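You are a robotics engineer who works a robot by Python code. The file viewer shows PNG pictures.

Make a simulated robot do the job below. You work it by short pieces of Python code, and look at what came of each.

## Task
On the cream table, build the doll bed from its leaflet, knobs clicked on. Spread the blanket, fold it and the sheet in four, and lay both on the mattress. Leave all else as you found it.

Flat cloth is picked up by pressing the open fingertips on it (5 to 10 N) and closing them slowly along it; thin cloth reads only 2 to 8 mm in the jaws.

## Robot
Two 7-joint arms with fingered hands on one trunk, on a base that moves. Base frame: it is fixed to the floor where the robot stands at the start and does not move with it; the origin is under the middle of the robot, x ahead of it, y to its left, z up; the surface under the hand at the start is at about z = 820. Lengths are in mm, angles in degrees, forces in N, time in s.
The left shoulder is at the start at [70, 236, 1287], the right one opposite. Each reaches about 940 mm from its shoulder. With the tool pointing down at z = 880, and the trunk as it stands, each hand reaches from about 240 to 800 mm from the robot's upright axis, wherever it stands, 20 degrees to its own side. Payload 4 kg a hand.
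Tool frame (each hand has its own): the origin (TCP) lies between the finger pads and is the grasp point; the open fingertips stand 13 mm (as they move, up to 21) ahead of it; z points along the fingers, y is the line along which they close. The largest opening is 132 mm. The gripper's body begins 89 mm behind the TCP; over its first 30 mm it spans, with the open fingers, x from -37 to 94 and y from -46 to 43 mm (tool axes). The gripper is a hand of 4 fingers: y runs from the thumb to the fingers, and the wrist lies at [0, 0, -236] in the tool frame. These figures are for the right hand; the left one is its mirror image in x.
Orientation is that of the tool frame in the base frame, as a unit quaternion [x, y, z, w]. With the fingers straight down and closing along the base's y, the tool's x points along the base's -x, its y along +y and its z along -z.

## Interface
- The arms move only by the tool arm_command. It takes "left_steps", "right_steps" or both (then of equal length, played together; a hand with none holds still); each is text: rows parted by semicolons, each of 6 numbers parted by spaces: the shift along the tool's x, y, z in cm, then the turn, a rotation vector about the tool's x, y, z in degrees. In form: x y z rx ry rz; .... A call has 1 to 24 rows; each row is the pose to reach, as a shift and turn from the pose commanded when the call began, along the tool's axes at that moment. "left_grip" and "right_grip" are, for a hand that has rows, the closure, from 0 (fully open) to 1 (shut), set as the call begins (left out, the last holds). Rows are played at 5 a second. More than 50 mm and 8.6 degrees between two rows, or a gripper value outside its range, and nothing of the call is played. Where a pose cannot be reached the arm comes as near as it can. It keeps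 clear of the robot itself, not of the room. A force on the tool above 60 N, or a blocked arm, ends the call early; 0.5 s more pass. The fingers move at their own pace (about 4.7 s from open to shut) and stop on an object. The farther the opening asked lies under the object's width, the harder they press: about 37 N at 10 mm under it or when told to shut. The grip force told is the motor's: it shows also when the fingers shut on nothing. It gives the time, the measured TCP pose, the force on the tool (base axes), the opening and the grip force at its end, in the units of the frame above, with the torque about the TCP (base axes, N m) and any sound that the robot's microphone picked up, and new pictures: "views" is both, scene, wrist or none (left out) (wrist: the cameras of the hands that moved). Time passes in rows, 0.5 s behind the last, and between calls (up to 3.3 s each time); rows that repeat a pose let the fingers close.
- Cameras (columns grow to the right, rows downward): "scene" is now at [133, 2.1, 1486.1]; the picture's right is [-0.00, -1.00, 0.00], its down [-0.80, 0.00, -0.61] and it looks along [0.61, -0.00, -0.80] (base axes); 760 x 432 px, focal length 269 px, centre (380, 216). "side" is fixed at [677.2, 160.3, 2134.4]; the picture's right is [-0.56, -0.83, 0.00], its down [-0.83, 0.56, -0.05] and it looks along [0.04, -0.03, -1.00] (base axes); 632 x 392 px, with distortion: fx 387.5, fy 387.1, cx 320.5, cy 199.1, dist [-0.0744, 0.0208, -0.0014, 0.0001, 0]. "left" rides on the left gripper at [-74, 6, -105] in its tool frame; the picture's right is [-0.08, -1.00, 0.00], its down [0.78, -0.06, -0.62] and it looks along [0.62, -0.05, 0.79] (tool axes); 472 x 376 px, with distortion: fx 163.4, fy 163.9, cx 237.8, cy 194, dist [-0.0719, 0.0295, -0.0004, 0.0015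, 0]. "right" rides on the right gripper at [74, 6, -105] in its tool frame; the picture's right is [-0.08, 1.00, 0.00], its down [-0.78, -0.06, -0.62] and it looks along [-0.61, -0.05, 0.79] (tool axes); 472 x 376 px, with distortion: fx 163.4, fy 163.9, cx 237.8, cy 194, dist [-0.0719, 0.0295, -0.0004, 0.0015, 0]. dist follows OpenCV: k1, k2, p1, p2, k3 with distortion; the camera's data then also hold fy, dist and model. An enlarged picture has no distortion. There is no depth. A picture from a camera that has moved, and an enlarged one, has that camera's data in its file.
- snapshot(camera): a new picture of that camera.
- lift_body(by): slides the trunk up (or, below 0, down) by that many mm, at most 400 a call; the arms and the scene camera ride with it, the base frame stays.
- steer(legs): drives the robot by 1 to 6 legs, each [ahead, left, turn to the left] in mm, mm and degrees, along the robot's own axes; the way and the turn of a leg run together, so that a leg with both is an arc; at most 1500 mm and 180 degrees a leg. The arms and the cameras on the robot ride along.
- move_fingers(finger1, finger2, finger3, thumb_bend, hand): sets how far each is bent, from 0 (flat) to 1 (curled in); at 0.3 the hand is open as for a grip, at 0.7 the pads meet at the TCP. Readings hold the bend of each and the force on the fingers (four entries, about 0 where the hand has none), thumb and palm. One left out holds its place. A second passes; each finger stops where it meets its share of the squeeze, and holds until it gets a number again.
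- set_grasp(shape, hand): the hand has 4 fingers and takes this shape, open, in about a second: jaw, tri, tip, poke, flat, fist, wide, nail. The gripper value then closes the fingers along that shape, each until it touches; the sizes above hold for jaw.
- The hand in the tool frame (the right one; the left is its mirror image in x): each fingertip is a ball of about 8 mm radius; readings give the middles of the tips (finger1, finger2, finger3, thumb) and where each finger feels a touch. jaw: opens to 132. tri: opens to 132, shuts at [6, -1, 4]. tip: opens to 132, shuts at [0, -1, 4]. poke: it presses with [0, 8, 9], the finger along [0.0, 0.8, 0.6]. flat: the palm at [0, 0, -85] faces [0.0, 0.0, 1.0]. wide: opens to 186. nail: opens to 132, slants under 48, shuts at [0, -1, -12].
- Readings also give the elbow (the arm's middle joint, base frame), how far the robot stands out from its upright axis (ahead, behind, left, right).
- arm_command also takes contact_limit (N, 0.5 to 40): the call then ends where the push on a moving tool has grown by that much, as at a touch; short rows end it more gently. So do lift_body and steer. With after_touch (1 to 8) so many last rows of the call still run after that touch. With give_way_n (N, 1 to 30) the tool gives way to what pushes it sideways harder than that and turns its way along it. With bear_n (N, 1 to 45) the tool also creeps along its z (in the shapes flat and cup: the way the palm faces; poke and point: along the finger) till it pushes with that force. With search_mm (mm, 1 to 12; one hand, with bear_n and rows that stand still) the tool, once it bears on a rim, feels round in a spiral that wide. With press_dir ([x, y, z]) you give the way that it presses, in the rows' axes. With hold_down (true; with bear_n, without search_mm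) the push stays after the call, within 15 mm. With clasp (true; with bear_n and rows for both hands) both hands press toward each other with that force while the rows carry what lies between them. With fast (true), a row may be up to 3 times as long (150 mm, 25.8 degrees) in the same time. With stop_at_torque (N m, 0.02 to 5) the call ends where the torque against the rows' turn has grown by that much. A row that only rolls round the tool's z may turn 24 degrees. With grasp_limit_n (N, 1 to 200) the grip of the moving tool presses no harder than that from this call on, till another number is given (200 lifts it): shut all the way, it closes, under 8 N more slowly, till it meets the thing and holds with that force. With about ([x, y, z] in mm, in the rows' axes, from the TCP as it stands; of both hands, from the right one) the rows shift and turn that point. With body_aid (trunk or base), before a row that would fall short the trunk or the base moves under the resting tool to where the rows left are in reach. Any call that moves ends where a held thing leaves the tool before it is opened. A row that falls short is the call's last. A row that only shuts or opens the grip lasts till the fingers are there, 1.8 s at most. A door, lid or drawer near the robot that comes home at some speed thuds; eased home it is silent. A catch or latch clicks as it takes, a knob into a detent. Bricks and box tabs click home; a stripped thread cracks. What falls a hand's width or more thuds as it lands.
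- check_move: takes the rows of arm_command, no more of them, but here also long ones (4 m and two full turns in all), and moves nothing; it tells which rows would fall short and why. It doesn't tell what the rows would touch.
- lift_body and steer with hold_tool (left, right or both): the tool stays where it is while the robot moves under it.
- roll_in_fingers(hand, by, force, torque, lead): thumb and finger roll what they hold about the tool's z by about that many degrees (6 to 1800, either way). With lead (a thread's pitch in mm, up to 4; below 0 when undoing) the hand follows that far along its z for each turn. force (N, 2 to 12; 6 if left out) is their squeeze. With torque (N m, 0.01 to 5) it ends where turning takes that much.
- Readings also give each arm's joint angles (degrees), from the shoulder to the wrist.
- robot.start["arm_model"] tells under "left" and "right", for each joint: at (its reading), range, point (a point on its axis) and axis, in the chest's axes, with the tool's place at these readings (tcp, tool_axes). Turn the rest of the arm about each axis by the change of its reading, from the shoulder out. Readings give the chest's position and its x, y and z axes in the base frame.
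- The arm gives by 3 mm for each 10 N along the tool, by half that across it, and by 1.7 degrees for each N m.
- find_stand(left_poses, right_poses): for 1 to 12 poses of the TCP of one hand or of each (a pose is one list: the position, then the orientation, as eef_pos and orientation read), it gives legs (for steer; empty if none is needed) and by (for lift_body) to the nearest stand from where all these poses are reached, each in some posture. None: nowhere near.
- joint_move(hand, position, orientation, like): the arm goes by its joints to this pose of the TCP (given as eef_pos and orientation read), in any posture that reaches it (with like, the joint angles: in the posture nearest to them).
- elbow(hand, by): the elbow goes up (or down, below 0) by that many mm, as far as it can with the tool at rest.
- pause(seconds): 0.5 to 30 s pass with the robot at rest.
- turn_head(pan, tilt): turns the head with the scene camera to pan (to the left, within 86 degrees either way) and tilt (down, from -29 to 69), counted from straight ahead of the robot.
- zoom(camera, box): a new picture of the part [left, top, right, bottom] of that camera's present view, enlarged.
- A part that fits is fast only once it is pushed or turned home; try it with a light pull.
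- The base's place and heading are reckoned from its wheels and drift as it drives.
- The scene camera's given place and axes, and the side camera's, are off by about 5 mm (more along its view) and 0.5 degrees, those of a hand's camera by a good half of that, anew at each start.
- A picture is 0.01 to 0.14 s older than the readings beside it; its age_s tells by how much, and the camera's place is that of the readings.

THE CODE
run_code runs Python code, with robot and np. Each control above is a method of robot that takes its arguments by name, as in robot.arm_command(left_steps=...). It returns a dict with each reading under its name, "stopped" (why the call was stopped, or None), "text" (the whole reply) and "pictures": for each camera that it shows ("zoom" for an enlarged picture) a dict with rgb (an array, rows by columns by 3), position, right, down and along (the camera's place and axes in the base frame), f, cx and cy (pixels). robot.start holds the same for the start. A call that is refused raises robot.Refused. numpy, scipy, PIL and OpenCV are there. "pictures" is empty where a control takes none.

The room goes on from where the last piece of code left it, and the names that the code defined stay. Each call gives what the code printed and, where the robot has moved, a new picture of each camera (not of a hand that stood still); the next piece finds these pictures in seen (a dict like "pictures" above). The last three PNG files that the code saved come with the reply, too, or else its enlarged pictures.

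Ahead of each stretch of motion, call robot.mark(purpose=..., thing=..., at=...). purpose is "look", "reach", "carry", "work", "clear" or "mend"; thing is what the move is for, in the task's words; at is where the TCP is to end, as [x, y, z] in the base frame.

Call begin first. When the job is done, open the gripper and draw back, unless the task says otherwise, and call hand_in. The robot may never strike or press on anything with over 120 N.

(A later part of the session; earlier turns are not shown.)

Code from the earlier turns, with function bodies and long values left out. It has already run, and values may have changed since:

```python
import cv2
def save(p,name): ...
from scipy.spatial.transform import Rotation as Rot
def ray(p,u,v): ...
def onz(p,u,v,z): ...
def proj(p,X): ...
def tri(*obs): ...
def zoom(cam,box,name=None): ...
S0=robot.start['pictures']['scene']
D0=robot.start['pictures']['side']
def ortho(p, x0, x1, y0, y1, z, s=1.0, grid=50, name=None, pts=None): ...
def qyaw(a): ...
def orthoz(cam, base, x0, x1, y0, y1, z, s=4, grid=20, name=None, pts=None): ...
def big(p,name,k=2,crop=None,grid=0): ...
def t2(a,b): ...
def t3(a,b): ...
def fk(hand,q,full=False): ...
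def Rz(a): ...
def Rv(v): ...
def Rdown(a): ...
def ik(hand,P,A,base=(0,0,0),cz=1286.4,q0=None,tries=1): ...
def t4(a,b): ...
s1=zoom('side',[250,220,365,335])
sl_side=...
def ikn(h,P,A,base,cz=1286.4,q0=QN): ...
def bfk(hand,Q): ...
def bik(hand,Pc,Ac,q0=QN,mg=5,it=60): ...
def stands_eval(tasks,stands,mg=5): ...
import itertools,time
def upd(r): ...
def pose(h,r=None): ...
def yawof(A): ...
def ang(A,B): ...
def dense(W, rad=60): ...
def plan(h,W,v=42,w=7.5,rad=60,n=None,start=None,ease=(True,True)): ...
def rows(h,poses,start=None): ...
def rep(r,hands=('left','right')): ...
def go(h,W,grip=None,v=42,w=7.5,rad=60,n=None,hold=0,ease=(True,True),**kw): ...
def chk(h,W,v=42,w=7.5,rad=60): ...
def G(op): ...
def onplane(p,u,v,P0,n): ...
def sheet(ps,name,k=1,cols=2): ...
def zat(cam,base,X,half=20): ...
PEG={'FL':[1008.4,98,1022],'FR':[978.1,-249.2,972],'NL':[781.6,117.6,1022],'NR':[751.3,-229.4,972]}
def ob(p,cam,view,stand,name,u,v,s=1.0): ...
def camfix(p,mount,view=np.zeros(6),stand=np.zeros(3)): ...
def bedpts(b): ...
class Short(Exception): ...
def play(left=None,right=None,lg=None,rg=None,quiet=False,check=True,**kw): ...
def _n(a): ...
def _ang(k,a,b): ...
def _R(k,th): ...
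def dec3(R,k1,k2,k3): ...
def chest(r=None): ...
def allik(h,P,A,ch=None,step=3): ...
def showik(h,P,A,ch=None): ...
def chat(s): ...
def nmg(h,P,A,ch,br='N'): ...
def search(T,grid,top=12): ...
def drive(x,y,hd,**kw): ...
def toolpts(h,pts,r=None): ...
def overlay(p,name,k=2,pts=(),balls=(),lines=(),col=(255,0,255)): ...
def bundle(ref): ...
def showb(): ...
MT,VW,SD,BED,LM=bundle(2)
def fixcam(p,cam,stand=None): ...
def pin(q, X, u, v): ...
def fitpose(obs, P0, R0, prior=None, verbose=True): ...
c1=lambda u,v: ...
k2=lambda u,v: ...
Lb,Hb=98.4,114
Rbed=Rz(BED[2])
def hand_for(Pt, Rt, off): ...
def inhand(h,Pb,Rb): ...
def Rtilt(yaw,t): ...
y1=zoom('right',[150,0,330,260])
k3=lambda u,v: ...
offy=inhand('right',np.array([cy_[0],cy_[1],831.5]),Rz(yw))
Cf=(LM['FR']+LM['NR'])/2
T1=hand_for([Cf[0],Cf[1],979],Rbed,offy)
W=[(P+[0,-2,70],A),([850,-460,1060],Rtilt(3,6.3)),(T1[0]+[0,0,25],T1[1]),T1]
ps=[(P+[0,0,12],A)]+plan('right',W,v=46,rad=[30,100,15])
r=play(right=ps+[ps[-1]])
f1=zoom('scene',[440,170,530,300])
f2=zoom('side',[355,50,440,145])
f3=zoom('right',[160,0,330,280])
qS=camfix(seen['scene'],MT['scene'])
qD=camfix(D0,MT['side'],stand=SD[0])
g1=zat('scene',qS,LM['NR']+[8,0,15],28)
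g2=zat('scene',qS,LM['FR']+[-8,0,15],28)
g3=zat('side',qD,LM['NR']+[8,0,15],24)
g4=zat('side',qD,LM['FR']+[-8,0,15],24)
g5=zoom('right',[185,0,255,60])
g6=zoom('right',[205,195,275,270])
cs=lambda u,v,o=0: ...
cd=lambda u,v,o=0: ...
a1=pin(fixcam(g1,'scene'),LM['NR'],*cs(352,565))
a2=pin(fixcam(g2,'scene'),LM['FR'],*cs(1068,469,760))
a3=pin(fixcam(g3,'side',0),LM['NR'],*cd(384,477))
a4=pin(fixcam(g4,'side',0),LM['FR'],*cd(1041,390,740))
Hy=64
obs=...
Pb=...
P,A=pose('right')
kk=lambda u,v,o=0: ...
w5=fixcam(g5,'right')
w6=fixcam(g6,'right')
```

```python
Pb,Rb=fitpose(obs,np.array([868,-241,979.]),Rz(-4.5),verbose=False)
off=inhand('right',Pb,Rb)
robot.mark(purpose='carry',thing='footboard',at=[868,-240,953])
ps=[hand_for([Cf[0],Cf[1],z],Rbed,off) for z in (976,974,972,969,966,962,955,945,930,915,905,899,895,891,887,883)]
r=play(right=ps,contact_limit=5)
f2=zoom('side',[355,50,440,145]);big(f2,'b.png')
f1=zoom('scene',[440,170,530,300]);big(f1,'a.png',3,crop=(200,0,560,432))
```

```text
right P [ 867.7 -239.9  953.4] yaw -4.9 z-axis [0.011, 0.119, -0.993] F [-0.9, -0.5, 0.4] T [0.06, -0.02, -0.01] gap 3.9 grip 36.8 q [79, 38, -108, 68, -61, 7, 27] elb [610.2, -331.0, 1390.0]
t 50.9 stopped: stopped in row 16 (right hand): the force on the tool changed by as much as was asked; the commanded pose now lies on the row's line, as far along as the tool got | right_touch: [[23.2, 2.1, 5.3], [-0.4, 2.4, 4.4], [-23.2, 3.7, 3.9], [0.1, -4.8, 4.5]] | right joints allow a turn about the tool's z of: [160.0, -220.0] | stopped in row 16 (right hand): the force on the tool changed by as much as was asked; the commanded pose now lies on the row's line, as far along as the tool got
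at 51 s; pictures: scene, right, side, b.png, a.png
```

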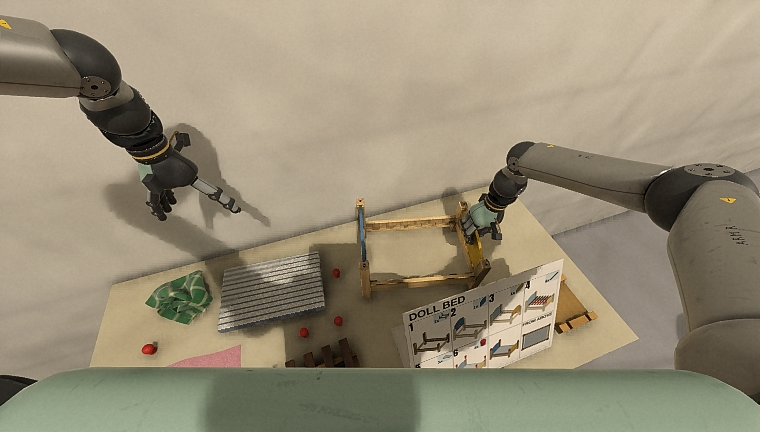

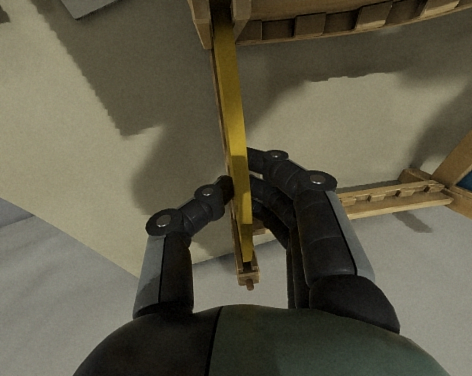

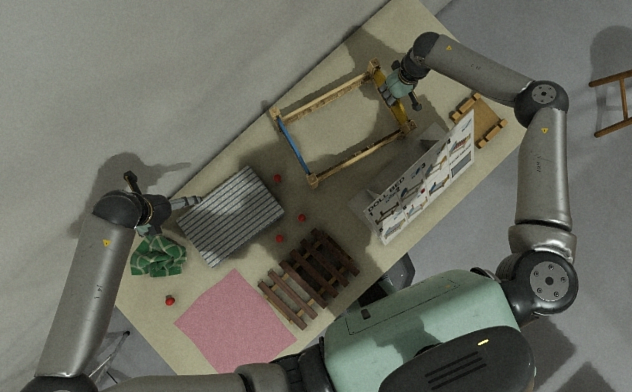

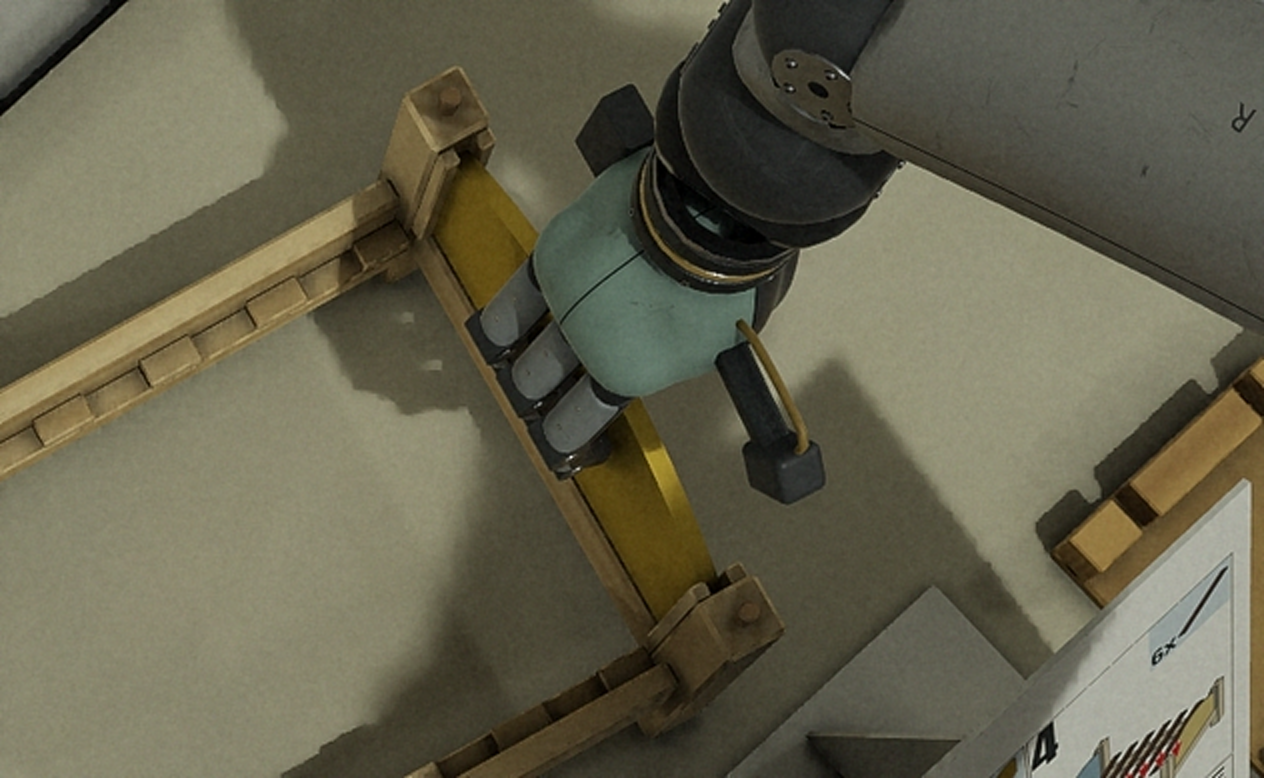

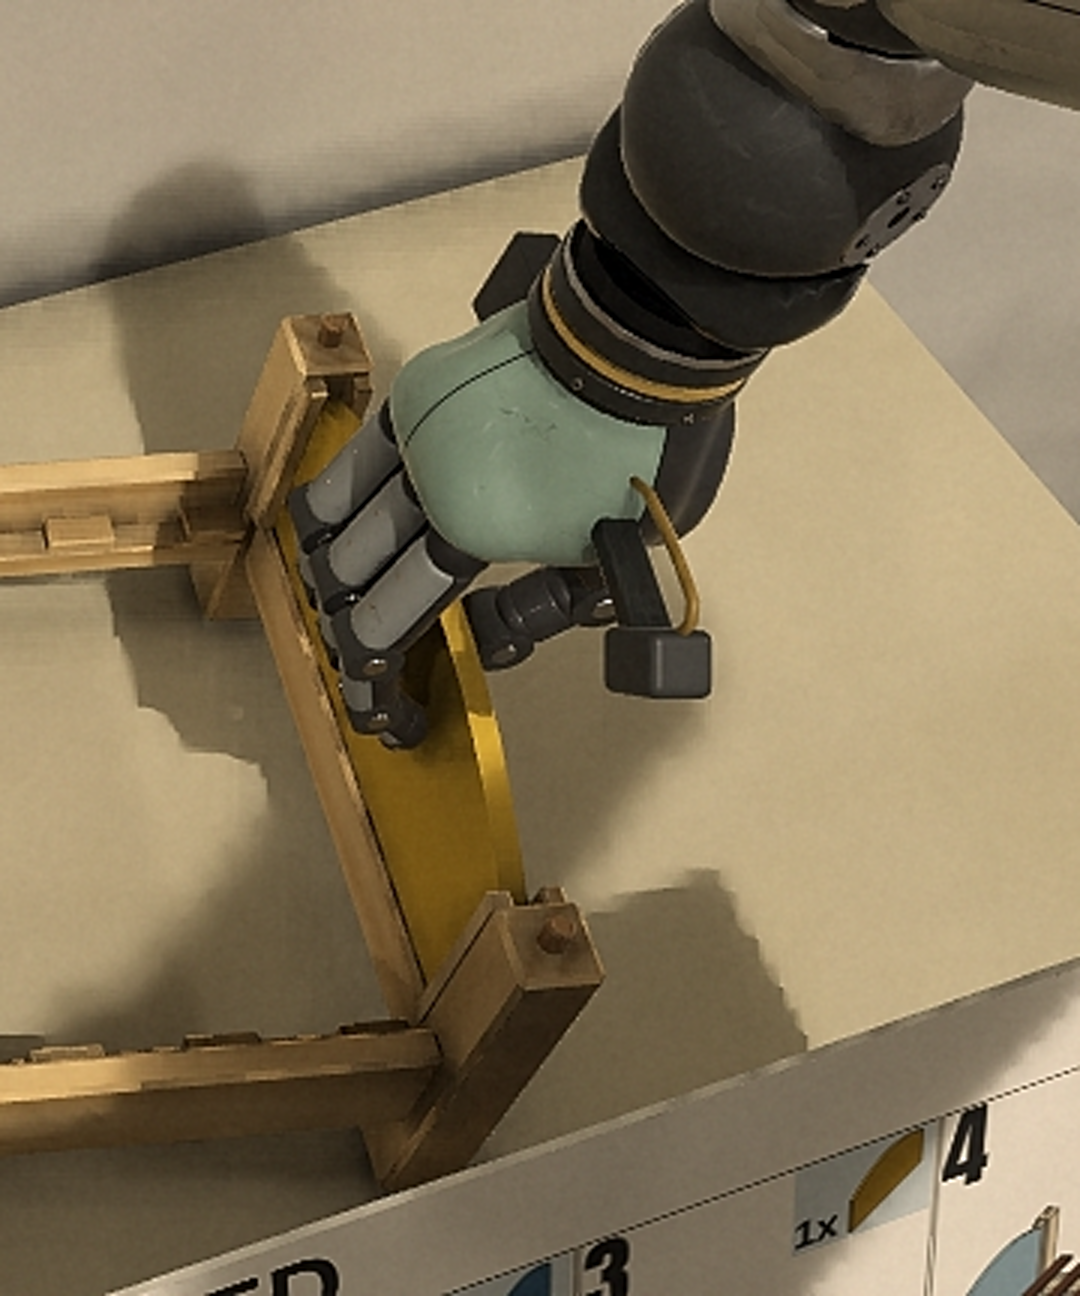

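```python
def intool(p,u,v,x,h,PA):
    P,A=PA;X=onplane(p,u,v,P+A[:,0]*x,A[:,0]);return A.T@(X-P)
PAy=(np.array([644.9,-446.3,960.9]),Rtilt(8.7,6.3));q=fixcam(y1,'right')
for nm,(u,v),x in (('PIP',(1192,793),33),('PIP out',(1290,818),32),('DIP',(1001,673),32),('DIP out',(1061,682),32),('T1',(287,985),12),('T1 out',(202,1015),11),('T2',(476,843),11),('T2 out',(417,860),11)):
    print(nm,intool(q,*k3(u,v),x,'right',PAy))
for u,v in ((490,322),(497,310),(222,365),(200,357)): print('leg',onz(fixcam(S0,'scene',0),u,v,0))
Cb=np.array([BED[0],BED[1],0]);NY=[125,75,25,-25,-75,-125]
def notch(i,z): return Cb+Rbed@[0,NY[i],0]+[0,0,z]
def TT(h):
    y=0 if h=='right' else 180
    def R(yaw,t): return Rz(yaw)@Rv([t,0,0])@Rdown(y)
    return [(h,[553,187,840],R(11.5,0)),(h,notch(4,890),R(-4.5,0)),(h,[553,187,900],R(11.5,0)),(h,[503,433,840],R(11.5,0)),(h,[503,433,900],R(11.5,0)),(h,notch(4,1060),R(-4.5,0)),(h,notch(0,890),R(-4.5,20)),(h,notch(1,890),R(-4.5,0)),(h,notch(1,1080),R(-4.5,0)),(h,notch(5,890),R(-4.5,-20)),(h,[750,200,1090],R(2,0))]
for h in ('left','right'):
    print(h);o=search(TT(h),itertools.product([160,200,240,280,320,360,400],np.arange(-250,560,50),[-30,-20,-10,0,10,20,30],[1400,1456]),12)
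```

```text
PIP [ 33.   50.7 -46.4]
PIP out [ 32.   58.2 -50.2]
DIP [ 32.   43.  -13.2]
DIP out [ 32.   49.6 -17.4]
T1 [ 12.  -54.1 -46.5]
T1 out [ 11.  -64.  -49.9]
T2 [ 11.  -37.6 -17.2]
T2 out [ 11.  -46.2 -20.7]
leg [ 557.6 -603.     0. ]
leg [ 622.5 -657.6    0. ]
leg [340.5 762.6   0. ]
leg [374.6 884.2   0. ]
left
17.4 (400, np.int64(-250), 20, 1456) [38, 19, 27, 43, 28, 20, 19, 28, 23, 25, 17]
15.3 (280, np.int64(-250), 10, 1456) [38, 15, 34, 43, 37, 21, 21, 25, 21, 15, 19]
15.0 (360, np.int64(-250), 20, 1456) [38, 15, 31, 42, 35, 18, 24, 25, 22, 19, 20]
11.6 (320, np.int64(-250), 20, 1400) [31, 12, 26, 34, 29, 15, 16, 22, 21, 16, 17]
10.3 (400, np.int64(-250), 30, 1400) [31, 10, 23, 34, 26, 12, 14, 21, 22, 16, 19]
10.0 (360, np.int64(-200), 20, 1456) [36, 10, 27, 42, 37, 13, 20, 22, 22, 13, 20]
9.7 (400, np.int64(-250), 30, 1456) [36, 10, 30, 39, 34, 11, 18, 19, 22, 12, 20]
6.7 (400, np.int64(-200), 20, 1456) [34, 14, 23, 45, 7, 15, 18, 26, 24, 20, 18]
6.2 (320, np.int64(-200), 20, 1400) [29, 6, 23, 34, 28, 9, 12, 18, 22, 9, 19]
5.8 (360, np.int64(-250), 30, 1400) [29, 6, 25, 33, 27, 8, 14, 16, 18, 8, 18]
5.5 (400, np.int64(-200), 30, 1400) [28, 5, 19, 34, 28, 7, 10, 18, 19, 10, 21]
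3.8 (360, np.int64(100), -20, 1456) [25, 14, 13, 11, 7, 18, 16, 27, 23, 20, 4]
18 feasible
right
17.1 (200, np.int64(250), 20, 1456) [31, 25, 26, 19, 18, 18, 34, 29, 17, 24, 20]
16.6 (280, np.int64(350), 10, 1456) [30, 31, 18, 19, 17, 17, 39, 30, 18, 29, 20]
16.3 (160, np.int64(150), 30, 1456) [30, 33, 26, 17, 18, 16, 33, 29, 17, 24, 20]
15.4 (240, np.int64(250), 20, 1456) [30, 33, 23, 18, 16, 15, 42, 32, 16, 26, 19]
15.2 (240, np.int64(300), 20, 1456) [32, 33, 20, 22, 20, 15, 41, 31, 15, 28, 19]
15.0 (160, np.int64(200), 30, 1456) [31, 24, 26, 22, 22, 15, 31, 31, 16, 21, 18]
14.1 (200, np.int64(200), 20, 1456) [28, 32, 25, 15, 14, 17, 38, 30, 19, 25, 21]
14.0 (240, np.int64(300), 10, 1400) [25, 27, 16, 15, 14, 14, 35, 26, 16, 22, 20]
14.0 (320, np.int64(400), 10, 1456) [26, 33, 14, 21, 17, 16, 39, 33, 16, 30, 15]
13.7 (280, np.int64(250), 20, 1456) [28, 35, 20, 16, 14, 14, 43, 32, 15, 27, 20]
13.4 (200, np.int64(150), 30, 1456) [28, 33, 25, 16, 16, 13, 43, 31, 16, 25, 21]
13.3 (320, np.int64(350), 10, 1456) [27, 34, 15, 17, 13, 16, 39, 32, 17, 28, 16]
123 feasible
at 51 s; pictures: none, as the robot has not moved
```

```python
P,A=pose('right')
robot.mark(purpose='clear',thing='footboard',at=[850,-240,1090])
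r=play(right=[(P,A)],rg=G(34))
r=go('right',[(P+[0,0,60],A),([845,-240,1095],Rdown(-8))],rad=30)
robot.mark(purpose='reach',thing='slat',at=[503,433,845])
r=drive(285,350,10)
S3=r['pictures']['scene']
zs3={k:zat('scene',camfix(S3,MT['scene']),LM[k],25) for k in PEG};print(sheet(zs3.values(),'a.png',1))
```

```text
right P [ 867.  -241.3  953.4] yaw -4.9 z-axis [0.011, 0.119, -0.993] F [-0.2, -0.3, -0.5] T [0.08, -0.04, 0.0] gap 35.4 grip 0.0 q [79, 39, -108, 68, -61, 7, 27] elb [609.0, -332.1, 1391.0]
t 53.2 stopped: None | left_mean force: [0.08, 0.4, 0.08] | right_mean force: [-0.36, -0.45, -0.16] | right joints allow a turn about the tool's z of: [160.0, -220.0]
right P [ 844.8 -240.1 1094.2] yaw -7.9 z-axis [0.002, -0.002, -1.0] F [0.2, -0.2, -0.1] T [0.04, 0.04, 0.0] gap 35.4 grip 0.1 q [100, 43, -114, 89, -72, 7, 44] elb [592.0, -352.9, 1489.9]
t 54.7 stopped: None | right joints allow a turn about the tool's z of: [130.0, -220.0]
left P [ 698.   831.1 1197.9] yaw 10.4 z-axis [-0.003, -0.006, -1.0] F [0.0, 0.4, 0.2] T [-0.05, 0.0, 0.0] gap 131.8 grip 0.1 q [-35, 134, 18, 109, -54, 25, -132] elb [434.2, 864.0, 1642.1]
right P [ 900.9  161.4 1095.3] yaw 12.3 z-axis [0.0, -0.002, -1.0] F [-0.2, -0.3, -0.4] T [0.06, -0.03, 0.0] gap 35.4 grip 0.1 q [100, 43, -114, 89, -73, 7, 44] elb [704.1, -33.9, 1489.1]
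t 56.9 stopped: None | 
[286.3, 354.7, 10.5] [291.5, 354.3, 1454.7]
(760, 432)
at 57 s; pictures: scene, right, left, side, a.png
```

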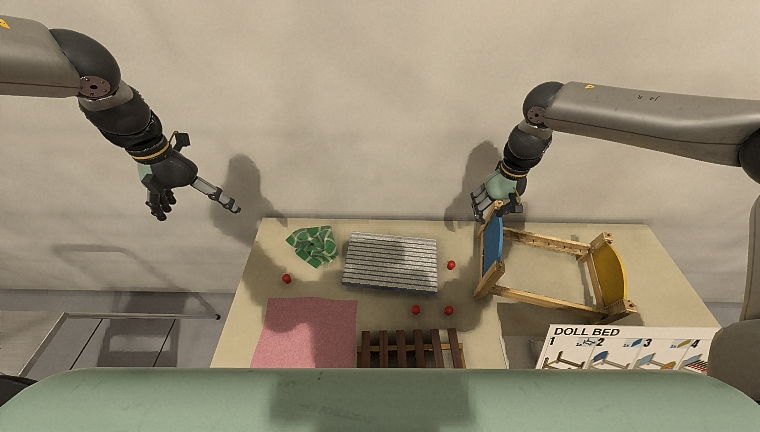

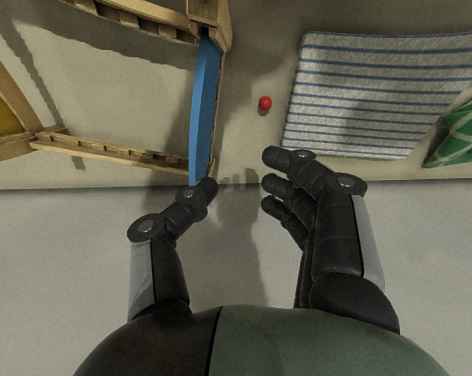

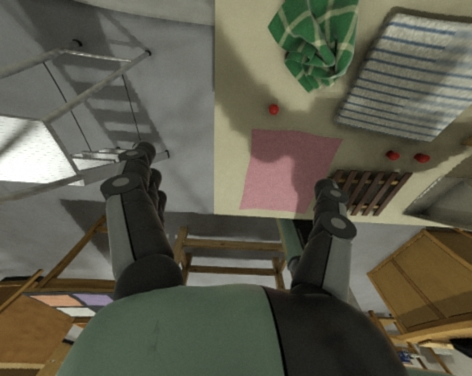

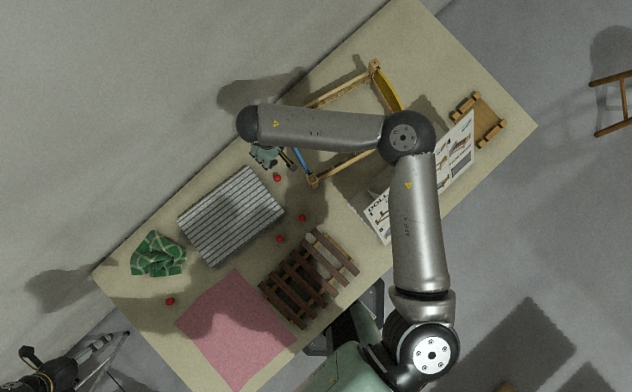

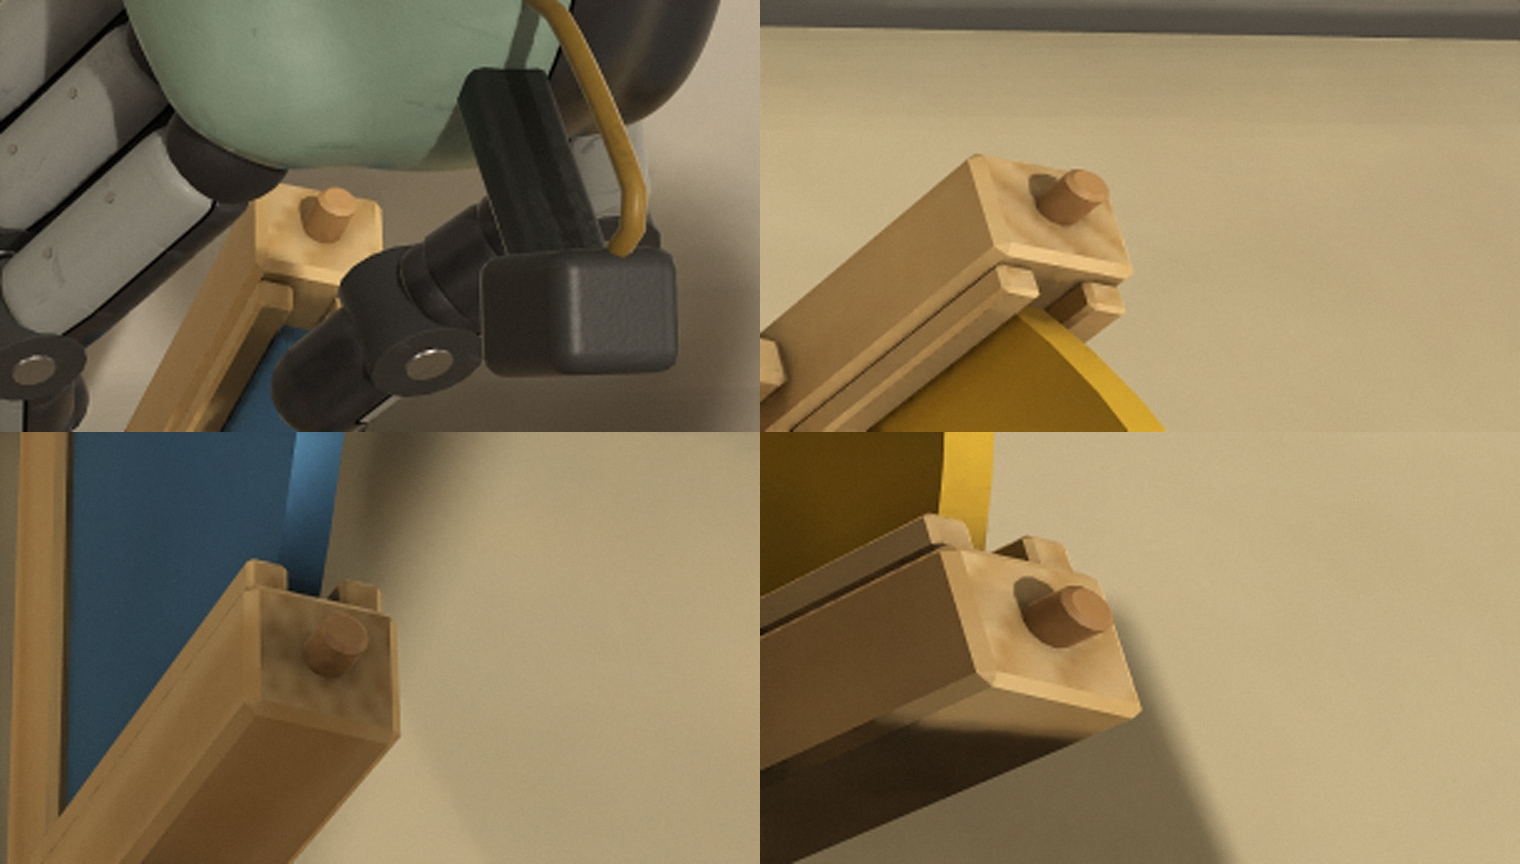

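```python
for k,(u,v) in {'FL':(337,203),'FR':(1089-760,186),'NL':(344,635-432),'NR':(1087-760,608-432)}.items(): ob(zs3[k],'scene','S3',3,k,u,v)
e1=zoom('scene',[350,255,480,372]);big(e1,'a.png',2)
e2=zoom('side',[150,280,200,320]);e3=zoom('scene',[265,262,315,295]);e4=zoom('left',[255,90,295,125]);e5=zoom('right',[245,85,285,120])
sheet([e2,e3,e4,e5],'b.png')
e6=zoom('left',[320,130,440,225]);big(e6,'c.png',3)
```

```text
at 57 s; pictures: a.png, b.png, c.png
```

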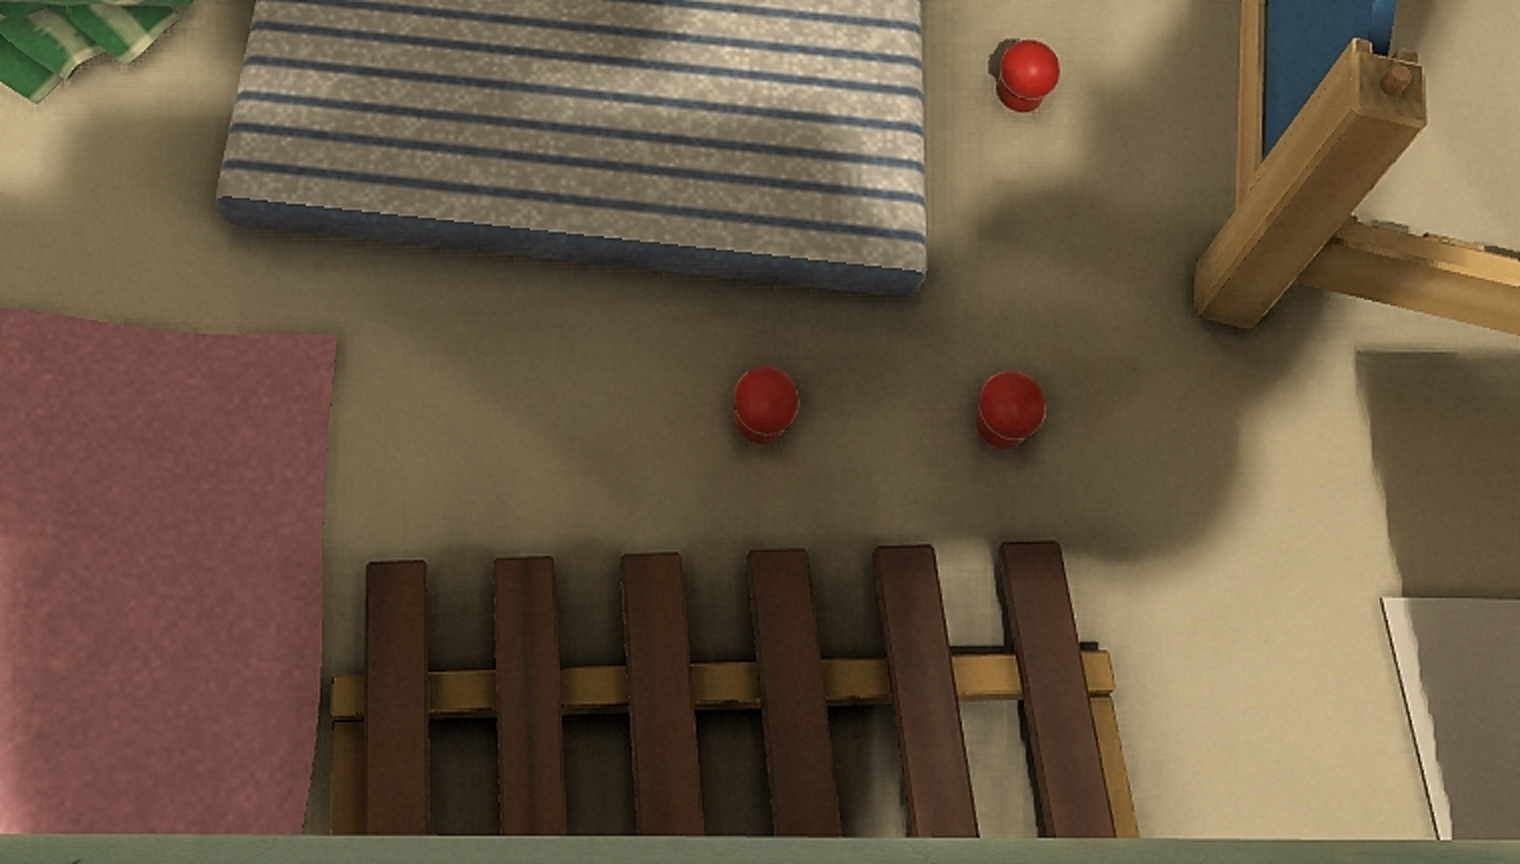

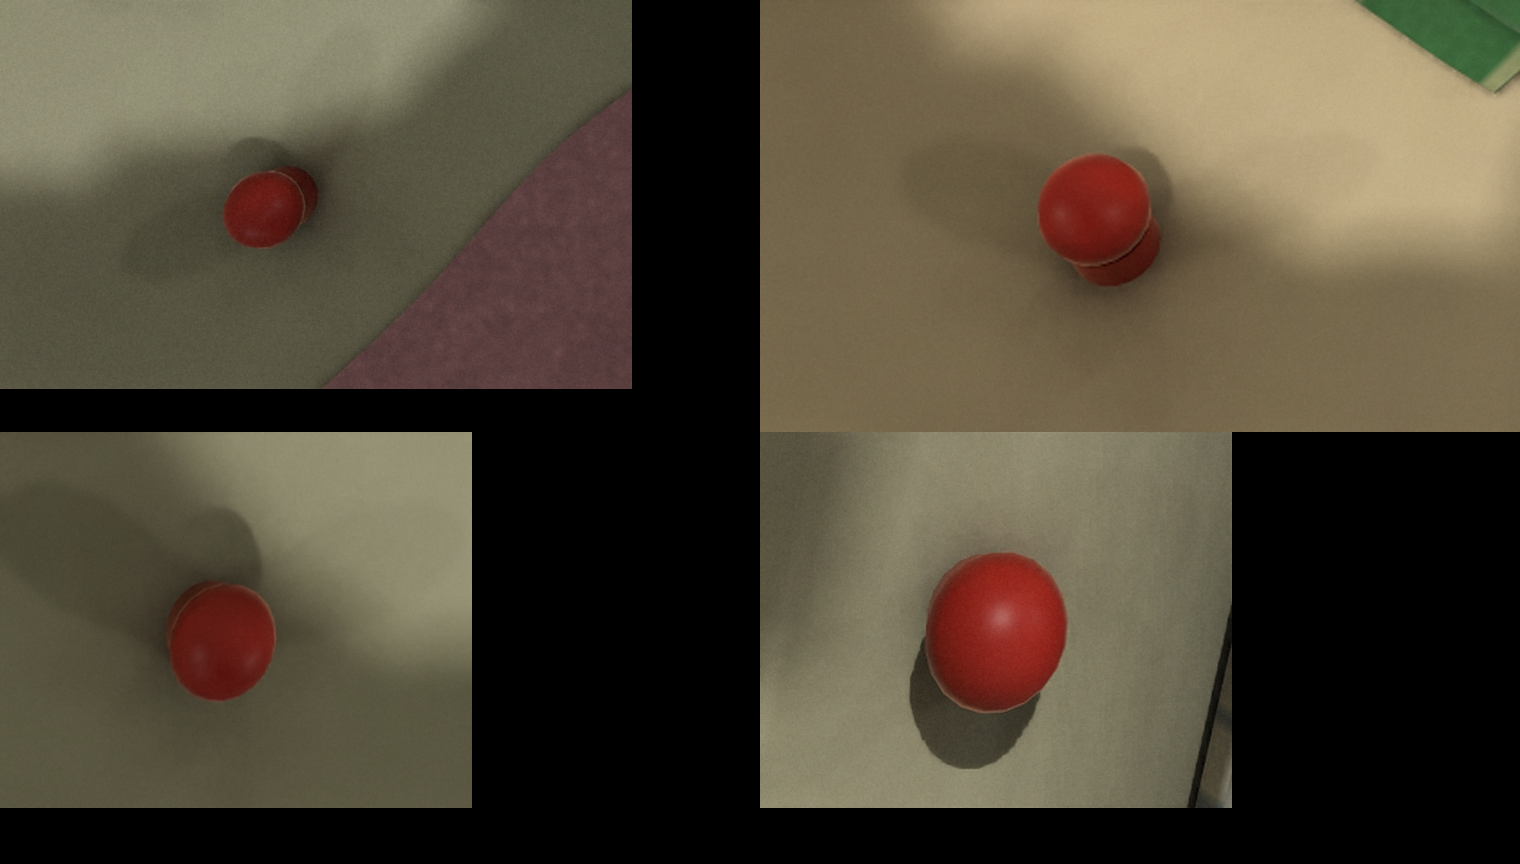

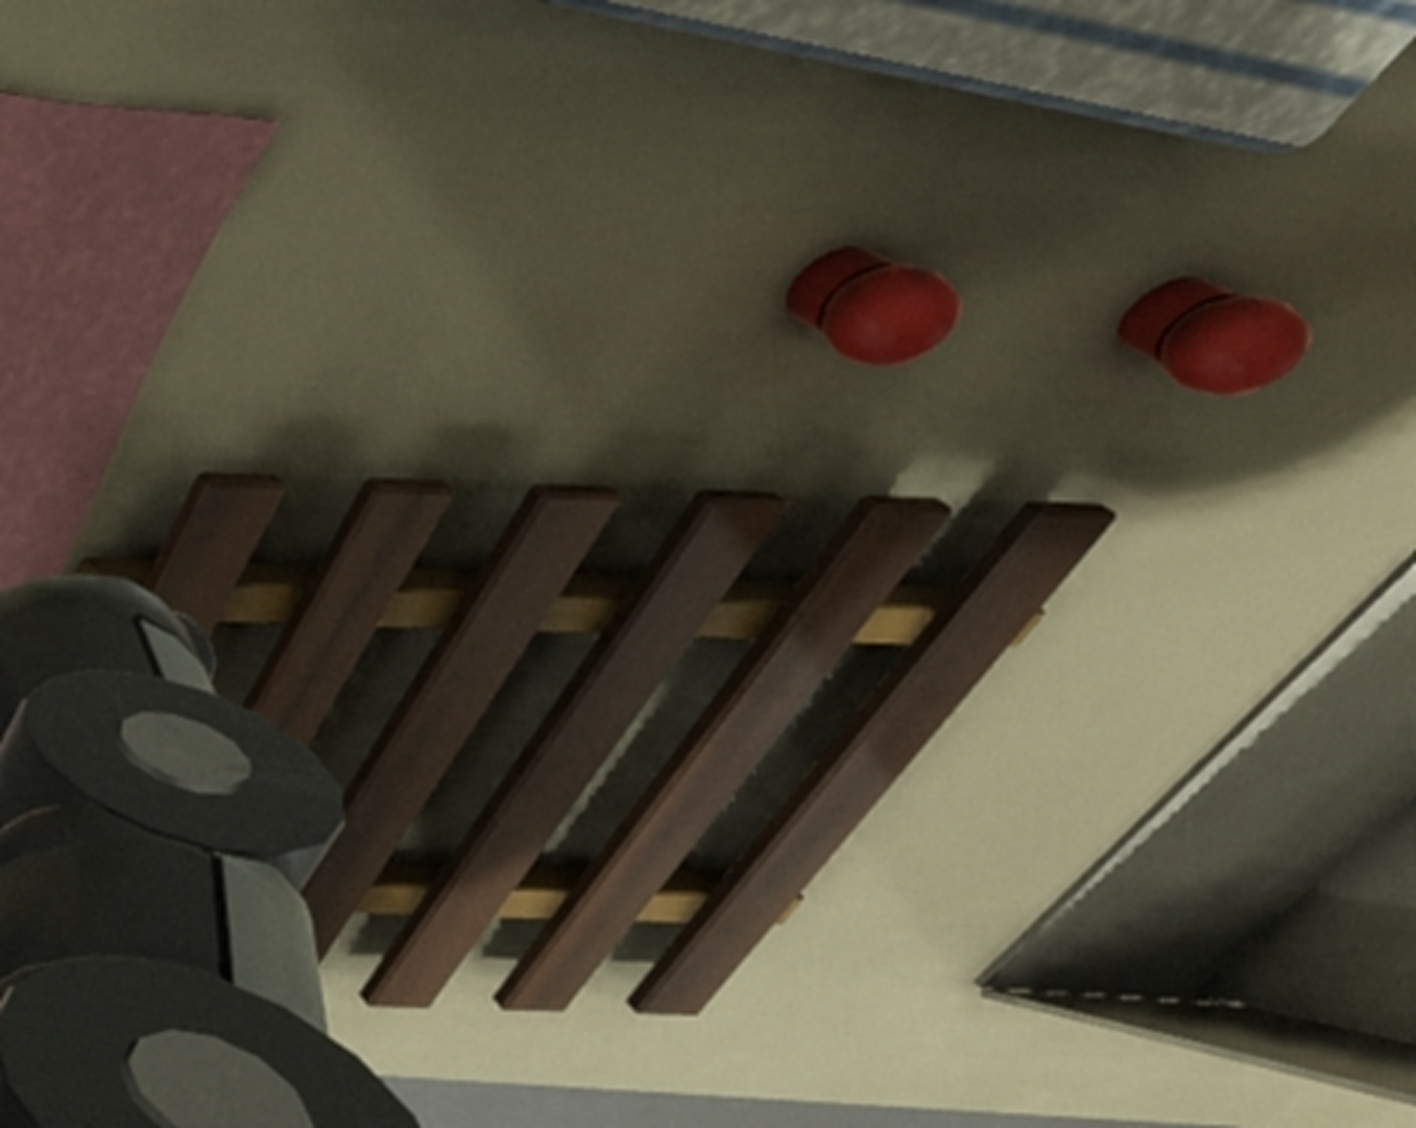

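```python
ob(e1,'scene','S3',3,'ka',*k2(767,400));ob(e1,'scene','S3',3,'kb',*k2(1012,405));ob(e1,'scene','S3',3,'kc',*k2(1029,68));ob(e1,'scene','S3',3,'s6a',*k2(366,563),2);ob(e1,'scene','S3',3,'s1a',*k2(1002,544),2)
ob(e2,'side','D',0,'kd',264,210);ob(e3,'scene','S3',3,'kd',1095-760,209);ob(e4,'left','L3',3,'kd',223,642-432)
ob(e6,'left','L3',3,'ka',*k3(891,314));ob(e6,'left','L3',3,'kb',*k3(1236,344));ob(e6,'left','L3',3,'s1a',*k3(1037,517),3);ob(e6,'left','L3',3,'s1d',*k3(637,1013),3);ob(e6,'left','L3',3,'s6a',*k3(203,487),3)
MT,VW,SD,BED,LM=bundle(3);showb()
Rbed=Rz(BED[2]);Cb=np.array([BED[0],BED[1],0])
qq=fixcam(s1,'side',0);SL=[]
for s in sl_side:
    c=np.array([onz(qq,*k2(a,b),842) for a,b in s]);d=(c[0]+c[1]-c[2]-c[3])/2
    SL.append((c.mean(0),np.degrees(np.arctan2(d[1],d[0]))));print(c.mean(0),round(SL[-1][1],2),np.linalg.norm(d).round(1))
As=Rdown(SL[5][1]);Ps=SL[5][0]
W=[([700,260,1050],Rdown(12)),([Ps[0],Ps[1],940],As),([Ps[0],Ps[1],885],As)]
robot.mark(purpose='reach',thing='slat',at=[Ps[0],Ps[1],845])
r=go('right',W,grip=G(31),v=48,rad=[100,35])
w1=zoom('right',[150,0,330,260]);big(w1,'a.png',3);print(r['right_fingertips'])
```

```text
cost 51.23911841072946 n 251 max 2.418957407778827
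{'side': array([ 1.4 , -1.12,  1.82,  0.15,  0.21, -0.13]), 'scene': array([ -1.22,   3.94, -13.29,   0.14,   0.09,  -0.51]), 'left': array([ 0.24, -0.15, -6.46,  0.06,  0.04,  0.1 ]), 'right': array([-1.48, -1.07,  0.34,  0.47, -0.1 , -0.04])}
{'L1': array([ 1.42,  0.31,  2.33, -0.08, -0.12, -0.05]), 'L3': array([ 0.63, -0.38, -0.21, -0.06,  0.01, -0.02]), 'R0': array([-0.71,  0.08, -0.84,  0.05,  0.24,  0.02]), 'R1': array([ 0.11, -0.46, -1.11, -0.06,  0.2 ,  0.04]), 'R2': array([ 0.74,  0.93, -0.11, -0.05,  0.28, -0.06]), 'S0': array([ 0.15,  0.14, -0.39,  0.01, -0.02,  0.01]), 'S1': array([-0.16,  0.07,  0.16,  0.01, -0.02,  0.01]), 'S2': array([-0.06, -0.06,  0.13, -0.02,  0.01,  0.  ]), 'S3': array([-0.2 , -0.11,  0.11, -0.01,  0.02, -0.02])}
{0: array([5.07, 3.76, 0.88]), 1: array([1.7 , 4.06, 0.57]), 2: array([2.52, 3.7 , 0.56]), 3: array([0., 0., 0.])}
[ 884.99  -62.48   -3.96  225.86  345.91 1030.99  980.9 ]
blue far top L [ 760.73 -490.39  944.44]
blue far top R [ 762.18 -497.93  944.46]
blue near bot L [ 566.64 -523.12  830.7 ]
blue near top L [ 566.7  -522.64  944.88]
blue near top R [ 567.89 -530.51  944.64]
ka [694.75 311.72 843.18]
kb [711.48 211.91 843.43]
kc [866.98 208.51 844.54]
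kd [717.59 735.41 844.83]
s1a [655.87 214.45 842.34]
s1d [449.89 169.76 843.81]
s6a [602.73 459.32 842.41]
s6d [397.18 413.37 845.38]
yel near bot L [ 554.94 -454.26  831.05]
yel near top L [ 555.07 -453.65  895.42]
yel near top R [ 556.2  -461.56  895.31]
FL [1009.59  102.27 1030.99]
FR [ 985.71 -242.82  980.9 ]
NL [ 784.27  117.86 1030.99]
NR [ 760.39 -227.23  980.9 ]
[555.7 181.2 842. ] 12.06 212.4
[544.8 230.3 842. ] 12.31 211.4
[534.6 279.1 842. ] 12.19 211.8
[523.5 327.8 842. ] 12.03 211.0
[513.1 376.4 842. ] 12.28 211.0
[502.6 425.6 842. ] 12.02 211.9
right P [502.7 423.7 884.6] yaw 12.2 z-axis [-0.002, -0.0, -1.0] F [-0.1, -0.4, -0.1] T [0.08, -0.02, 0.0] gap 31.3 grip 0.0 q [67, -4, -123, 106, -66, -31, 109] elb [693.1, 239.0, 1303.0]
t 60.0 stopped: None | right joints allow a turn about the tool's z of: [70.0, -290.0]
[[23.0, 23.4, 6.0], [0.4, 24.9, 4.4], [-23.1, 22.7, 5.8], [-0.1, -25.1, 3.4]]
at 60 s; pictures: scene, right, side, a.png
```

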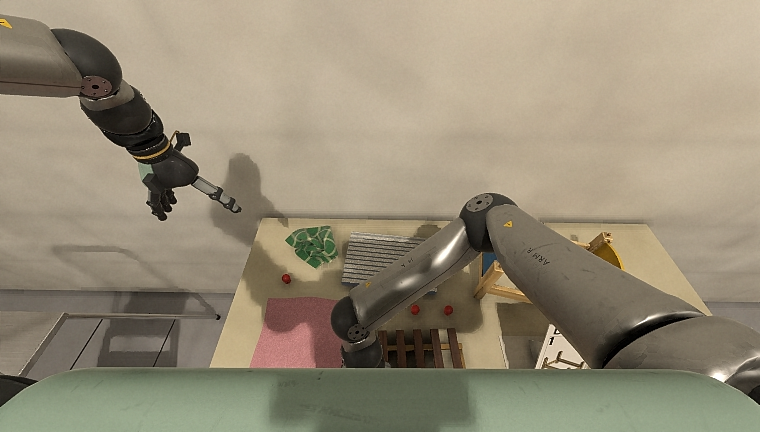

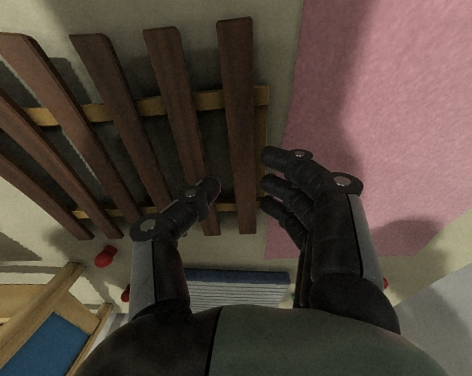

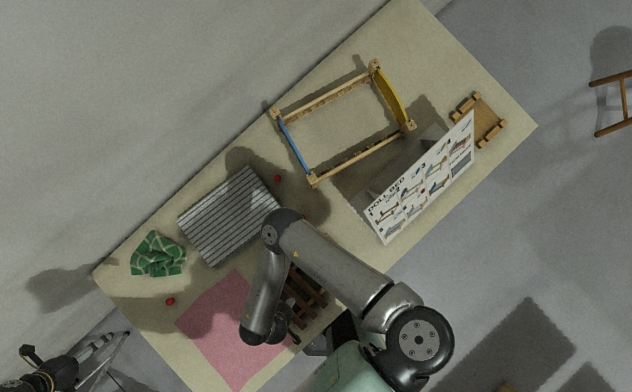

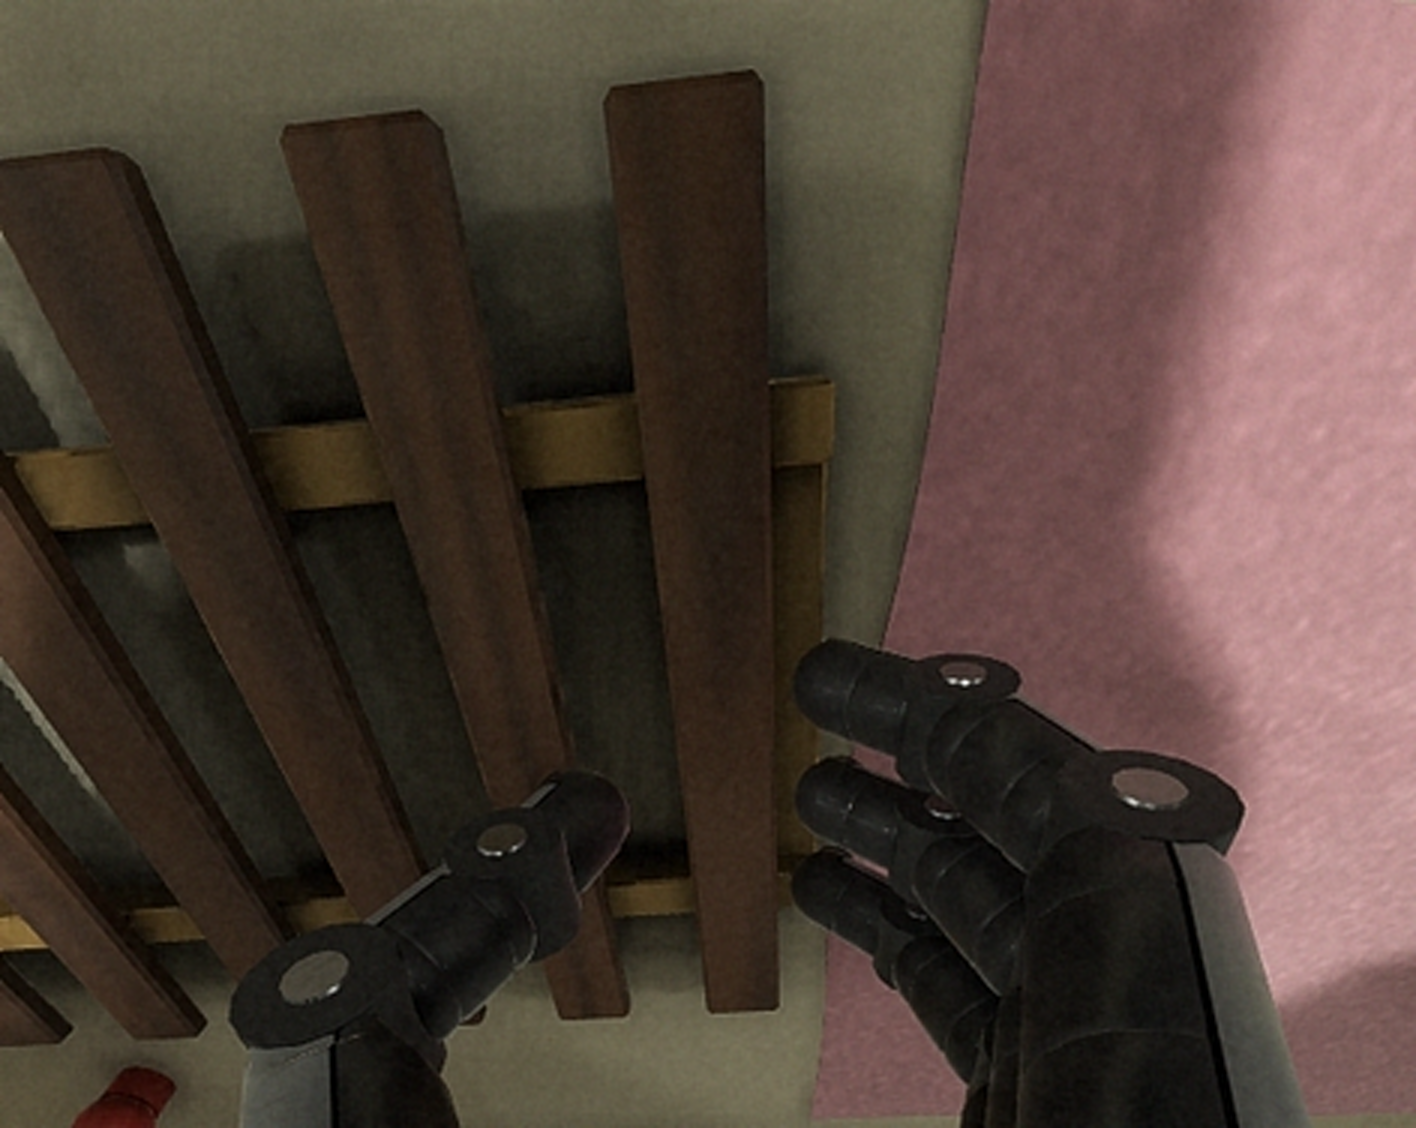

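```python
def rect(q,C,R,xr,yr,s=4):
    # rectified picture on the plane through C with axes R; rows run along +x upward, columns along -y
    xs=np.arange(xr[1],xr[0],-1/s);ys=np.arange(yr[1],yr[0],-1/s);X,Y=np.meshgrid(xs,ys,indexing='ij')
    Pw=np.array(C)+X.reshape(-1,1)*R[:,0]+Y.reshape(-1,1)*R[:,1]
    uv=proj(q,Pw).astype(np.float32)
    im=cv2.remap(np.ascontiguousarray(q['rgb']).astype(np.uint8),uv[:,0].reshape(X.shape),uv[:,1].reshape(X.shape),cv2.INTER_LINEAR)
    return im,xs,ys
def slatfit(q,C,yaw,show=None):
    C=np.array(C,float)
    for it in range(2):
        R=Rz(yaw);im,xs,ys=rect(q,C,R,(-125,125),(-22,22))
        f=cv2.GaussianBlur(im.astype(np.float32),(0,0),1.2);red=(f[...,0]-f[...,1])/(f[...,0]+f[...,1]+20)-0.5*np.maximum(0,f[...,1]-f[...,2])/(f[...,1]+f[...,2]+20)
        cs_=[]
        for xa,xb in ((-100,-80),(85,100)):
            pr=red[(xs>xa)&(xs<xb)].mean(0);g=np.gradient(pr)
            l=np.argmax(np.where((ys>5)&(ys<19),g,-9));r_=np.argmin(np.where((ys<-5)&(ys>-19),g,9));cs_.append(((xa+xb)/2,(ys[l]+ys[r_])/2,ys[l]-ys[r_]))
        sl=(cs_[1][1]-cs_[0][1])/(cs_[1][0]-cs_[0][0]);y0=cs_[0][1]-sl*cs_[0][0]
        ends=[]
        for sgn,c_ in ((-1,cs_[0]),(1,cs_[1])):
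            pr=red[:,np.abs(ys-c_[1])<6].mean(1);g=np.gradient(pr)*sgn
            ends.append(xs[np.argmax(np.where(np.abs(xs*sgn-106)<14,g,-9))])
        C=C+R@[(ends[0]+ends[1])/2,y0,0];yaw+=np.degrees(np.arctan(sl))
    print('slat',C,'yaw %.2f'%yaw,'len %.1f'%(ends[1]-ends[0]),'widths %.1f %.1f'%(cs_[0][2],cs_[1][2]))
    if show:
        R=Rz(yaw);c=[C+R@[a*105.75,b*11,0] for a,b in ((1,1),(1,-1),(-1,-1),(-1,1))]
        overlay(q,show,2,lines=[(c[i],c[i-1]) for i in range(4)])
    return C,yaw,ends[1]-ends[0]
q=fixcam(w1,'right')
for z in (840,843,846):
    slatfit(q,[502.6,425.6,z],12,'a.png' if z==843 else None)
print(onz(q,*k3(1000,0),820), 'rail top',[ (z,np.linalg.norm(onz(q,*k3(832,382),z)-onz(q,*k3(832,462),z)).round(1)) for z in (830,835)])
```

```text
slat [505.8 427.3 840. ] yaw 12.24 len 213.8 widths 24.0 23.0
slat [504.1 427.  843. ] yaw 12.20 len 209.2 widths 23.2 22.5
slat [502.8 426.7 846. ] yaw 12.16 len 205.2 widths 22.8 22.0
[382.2 453.5 820. ] rail top [(830, np.float64(13.7)), (835, np.float64(13.3))]
at 60 s; pictures: a.png
```

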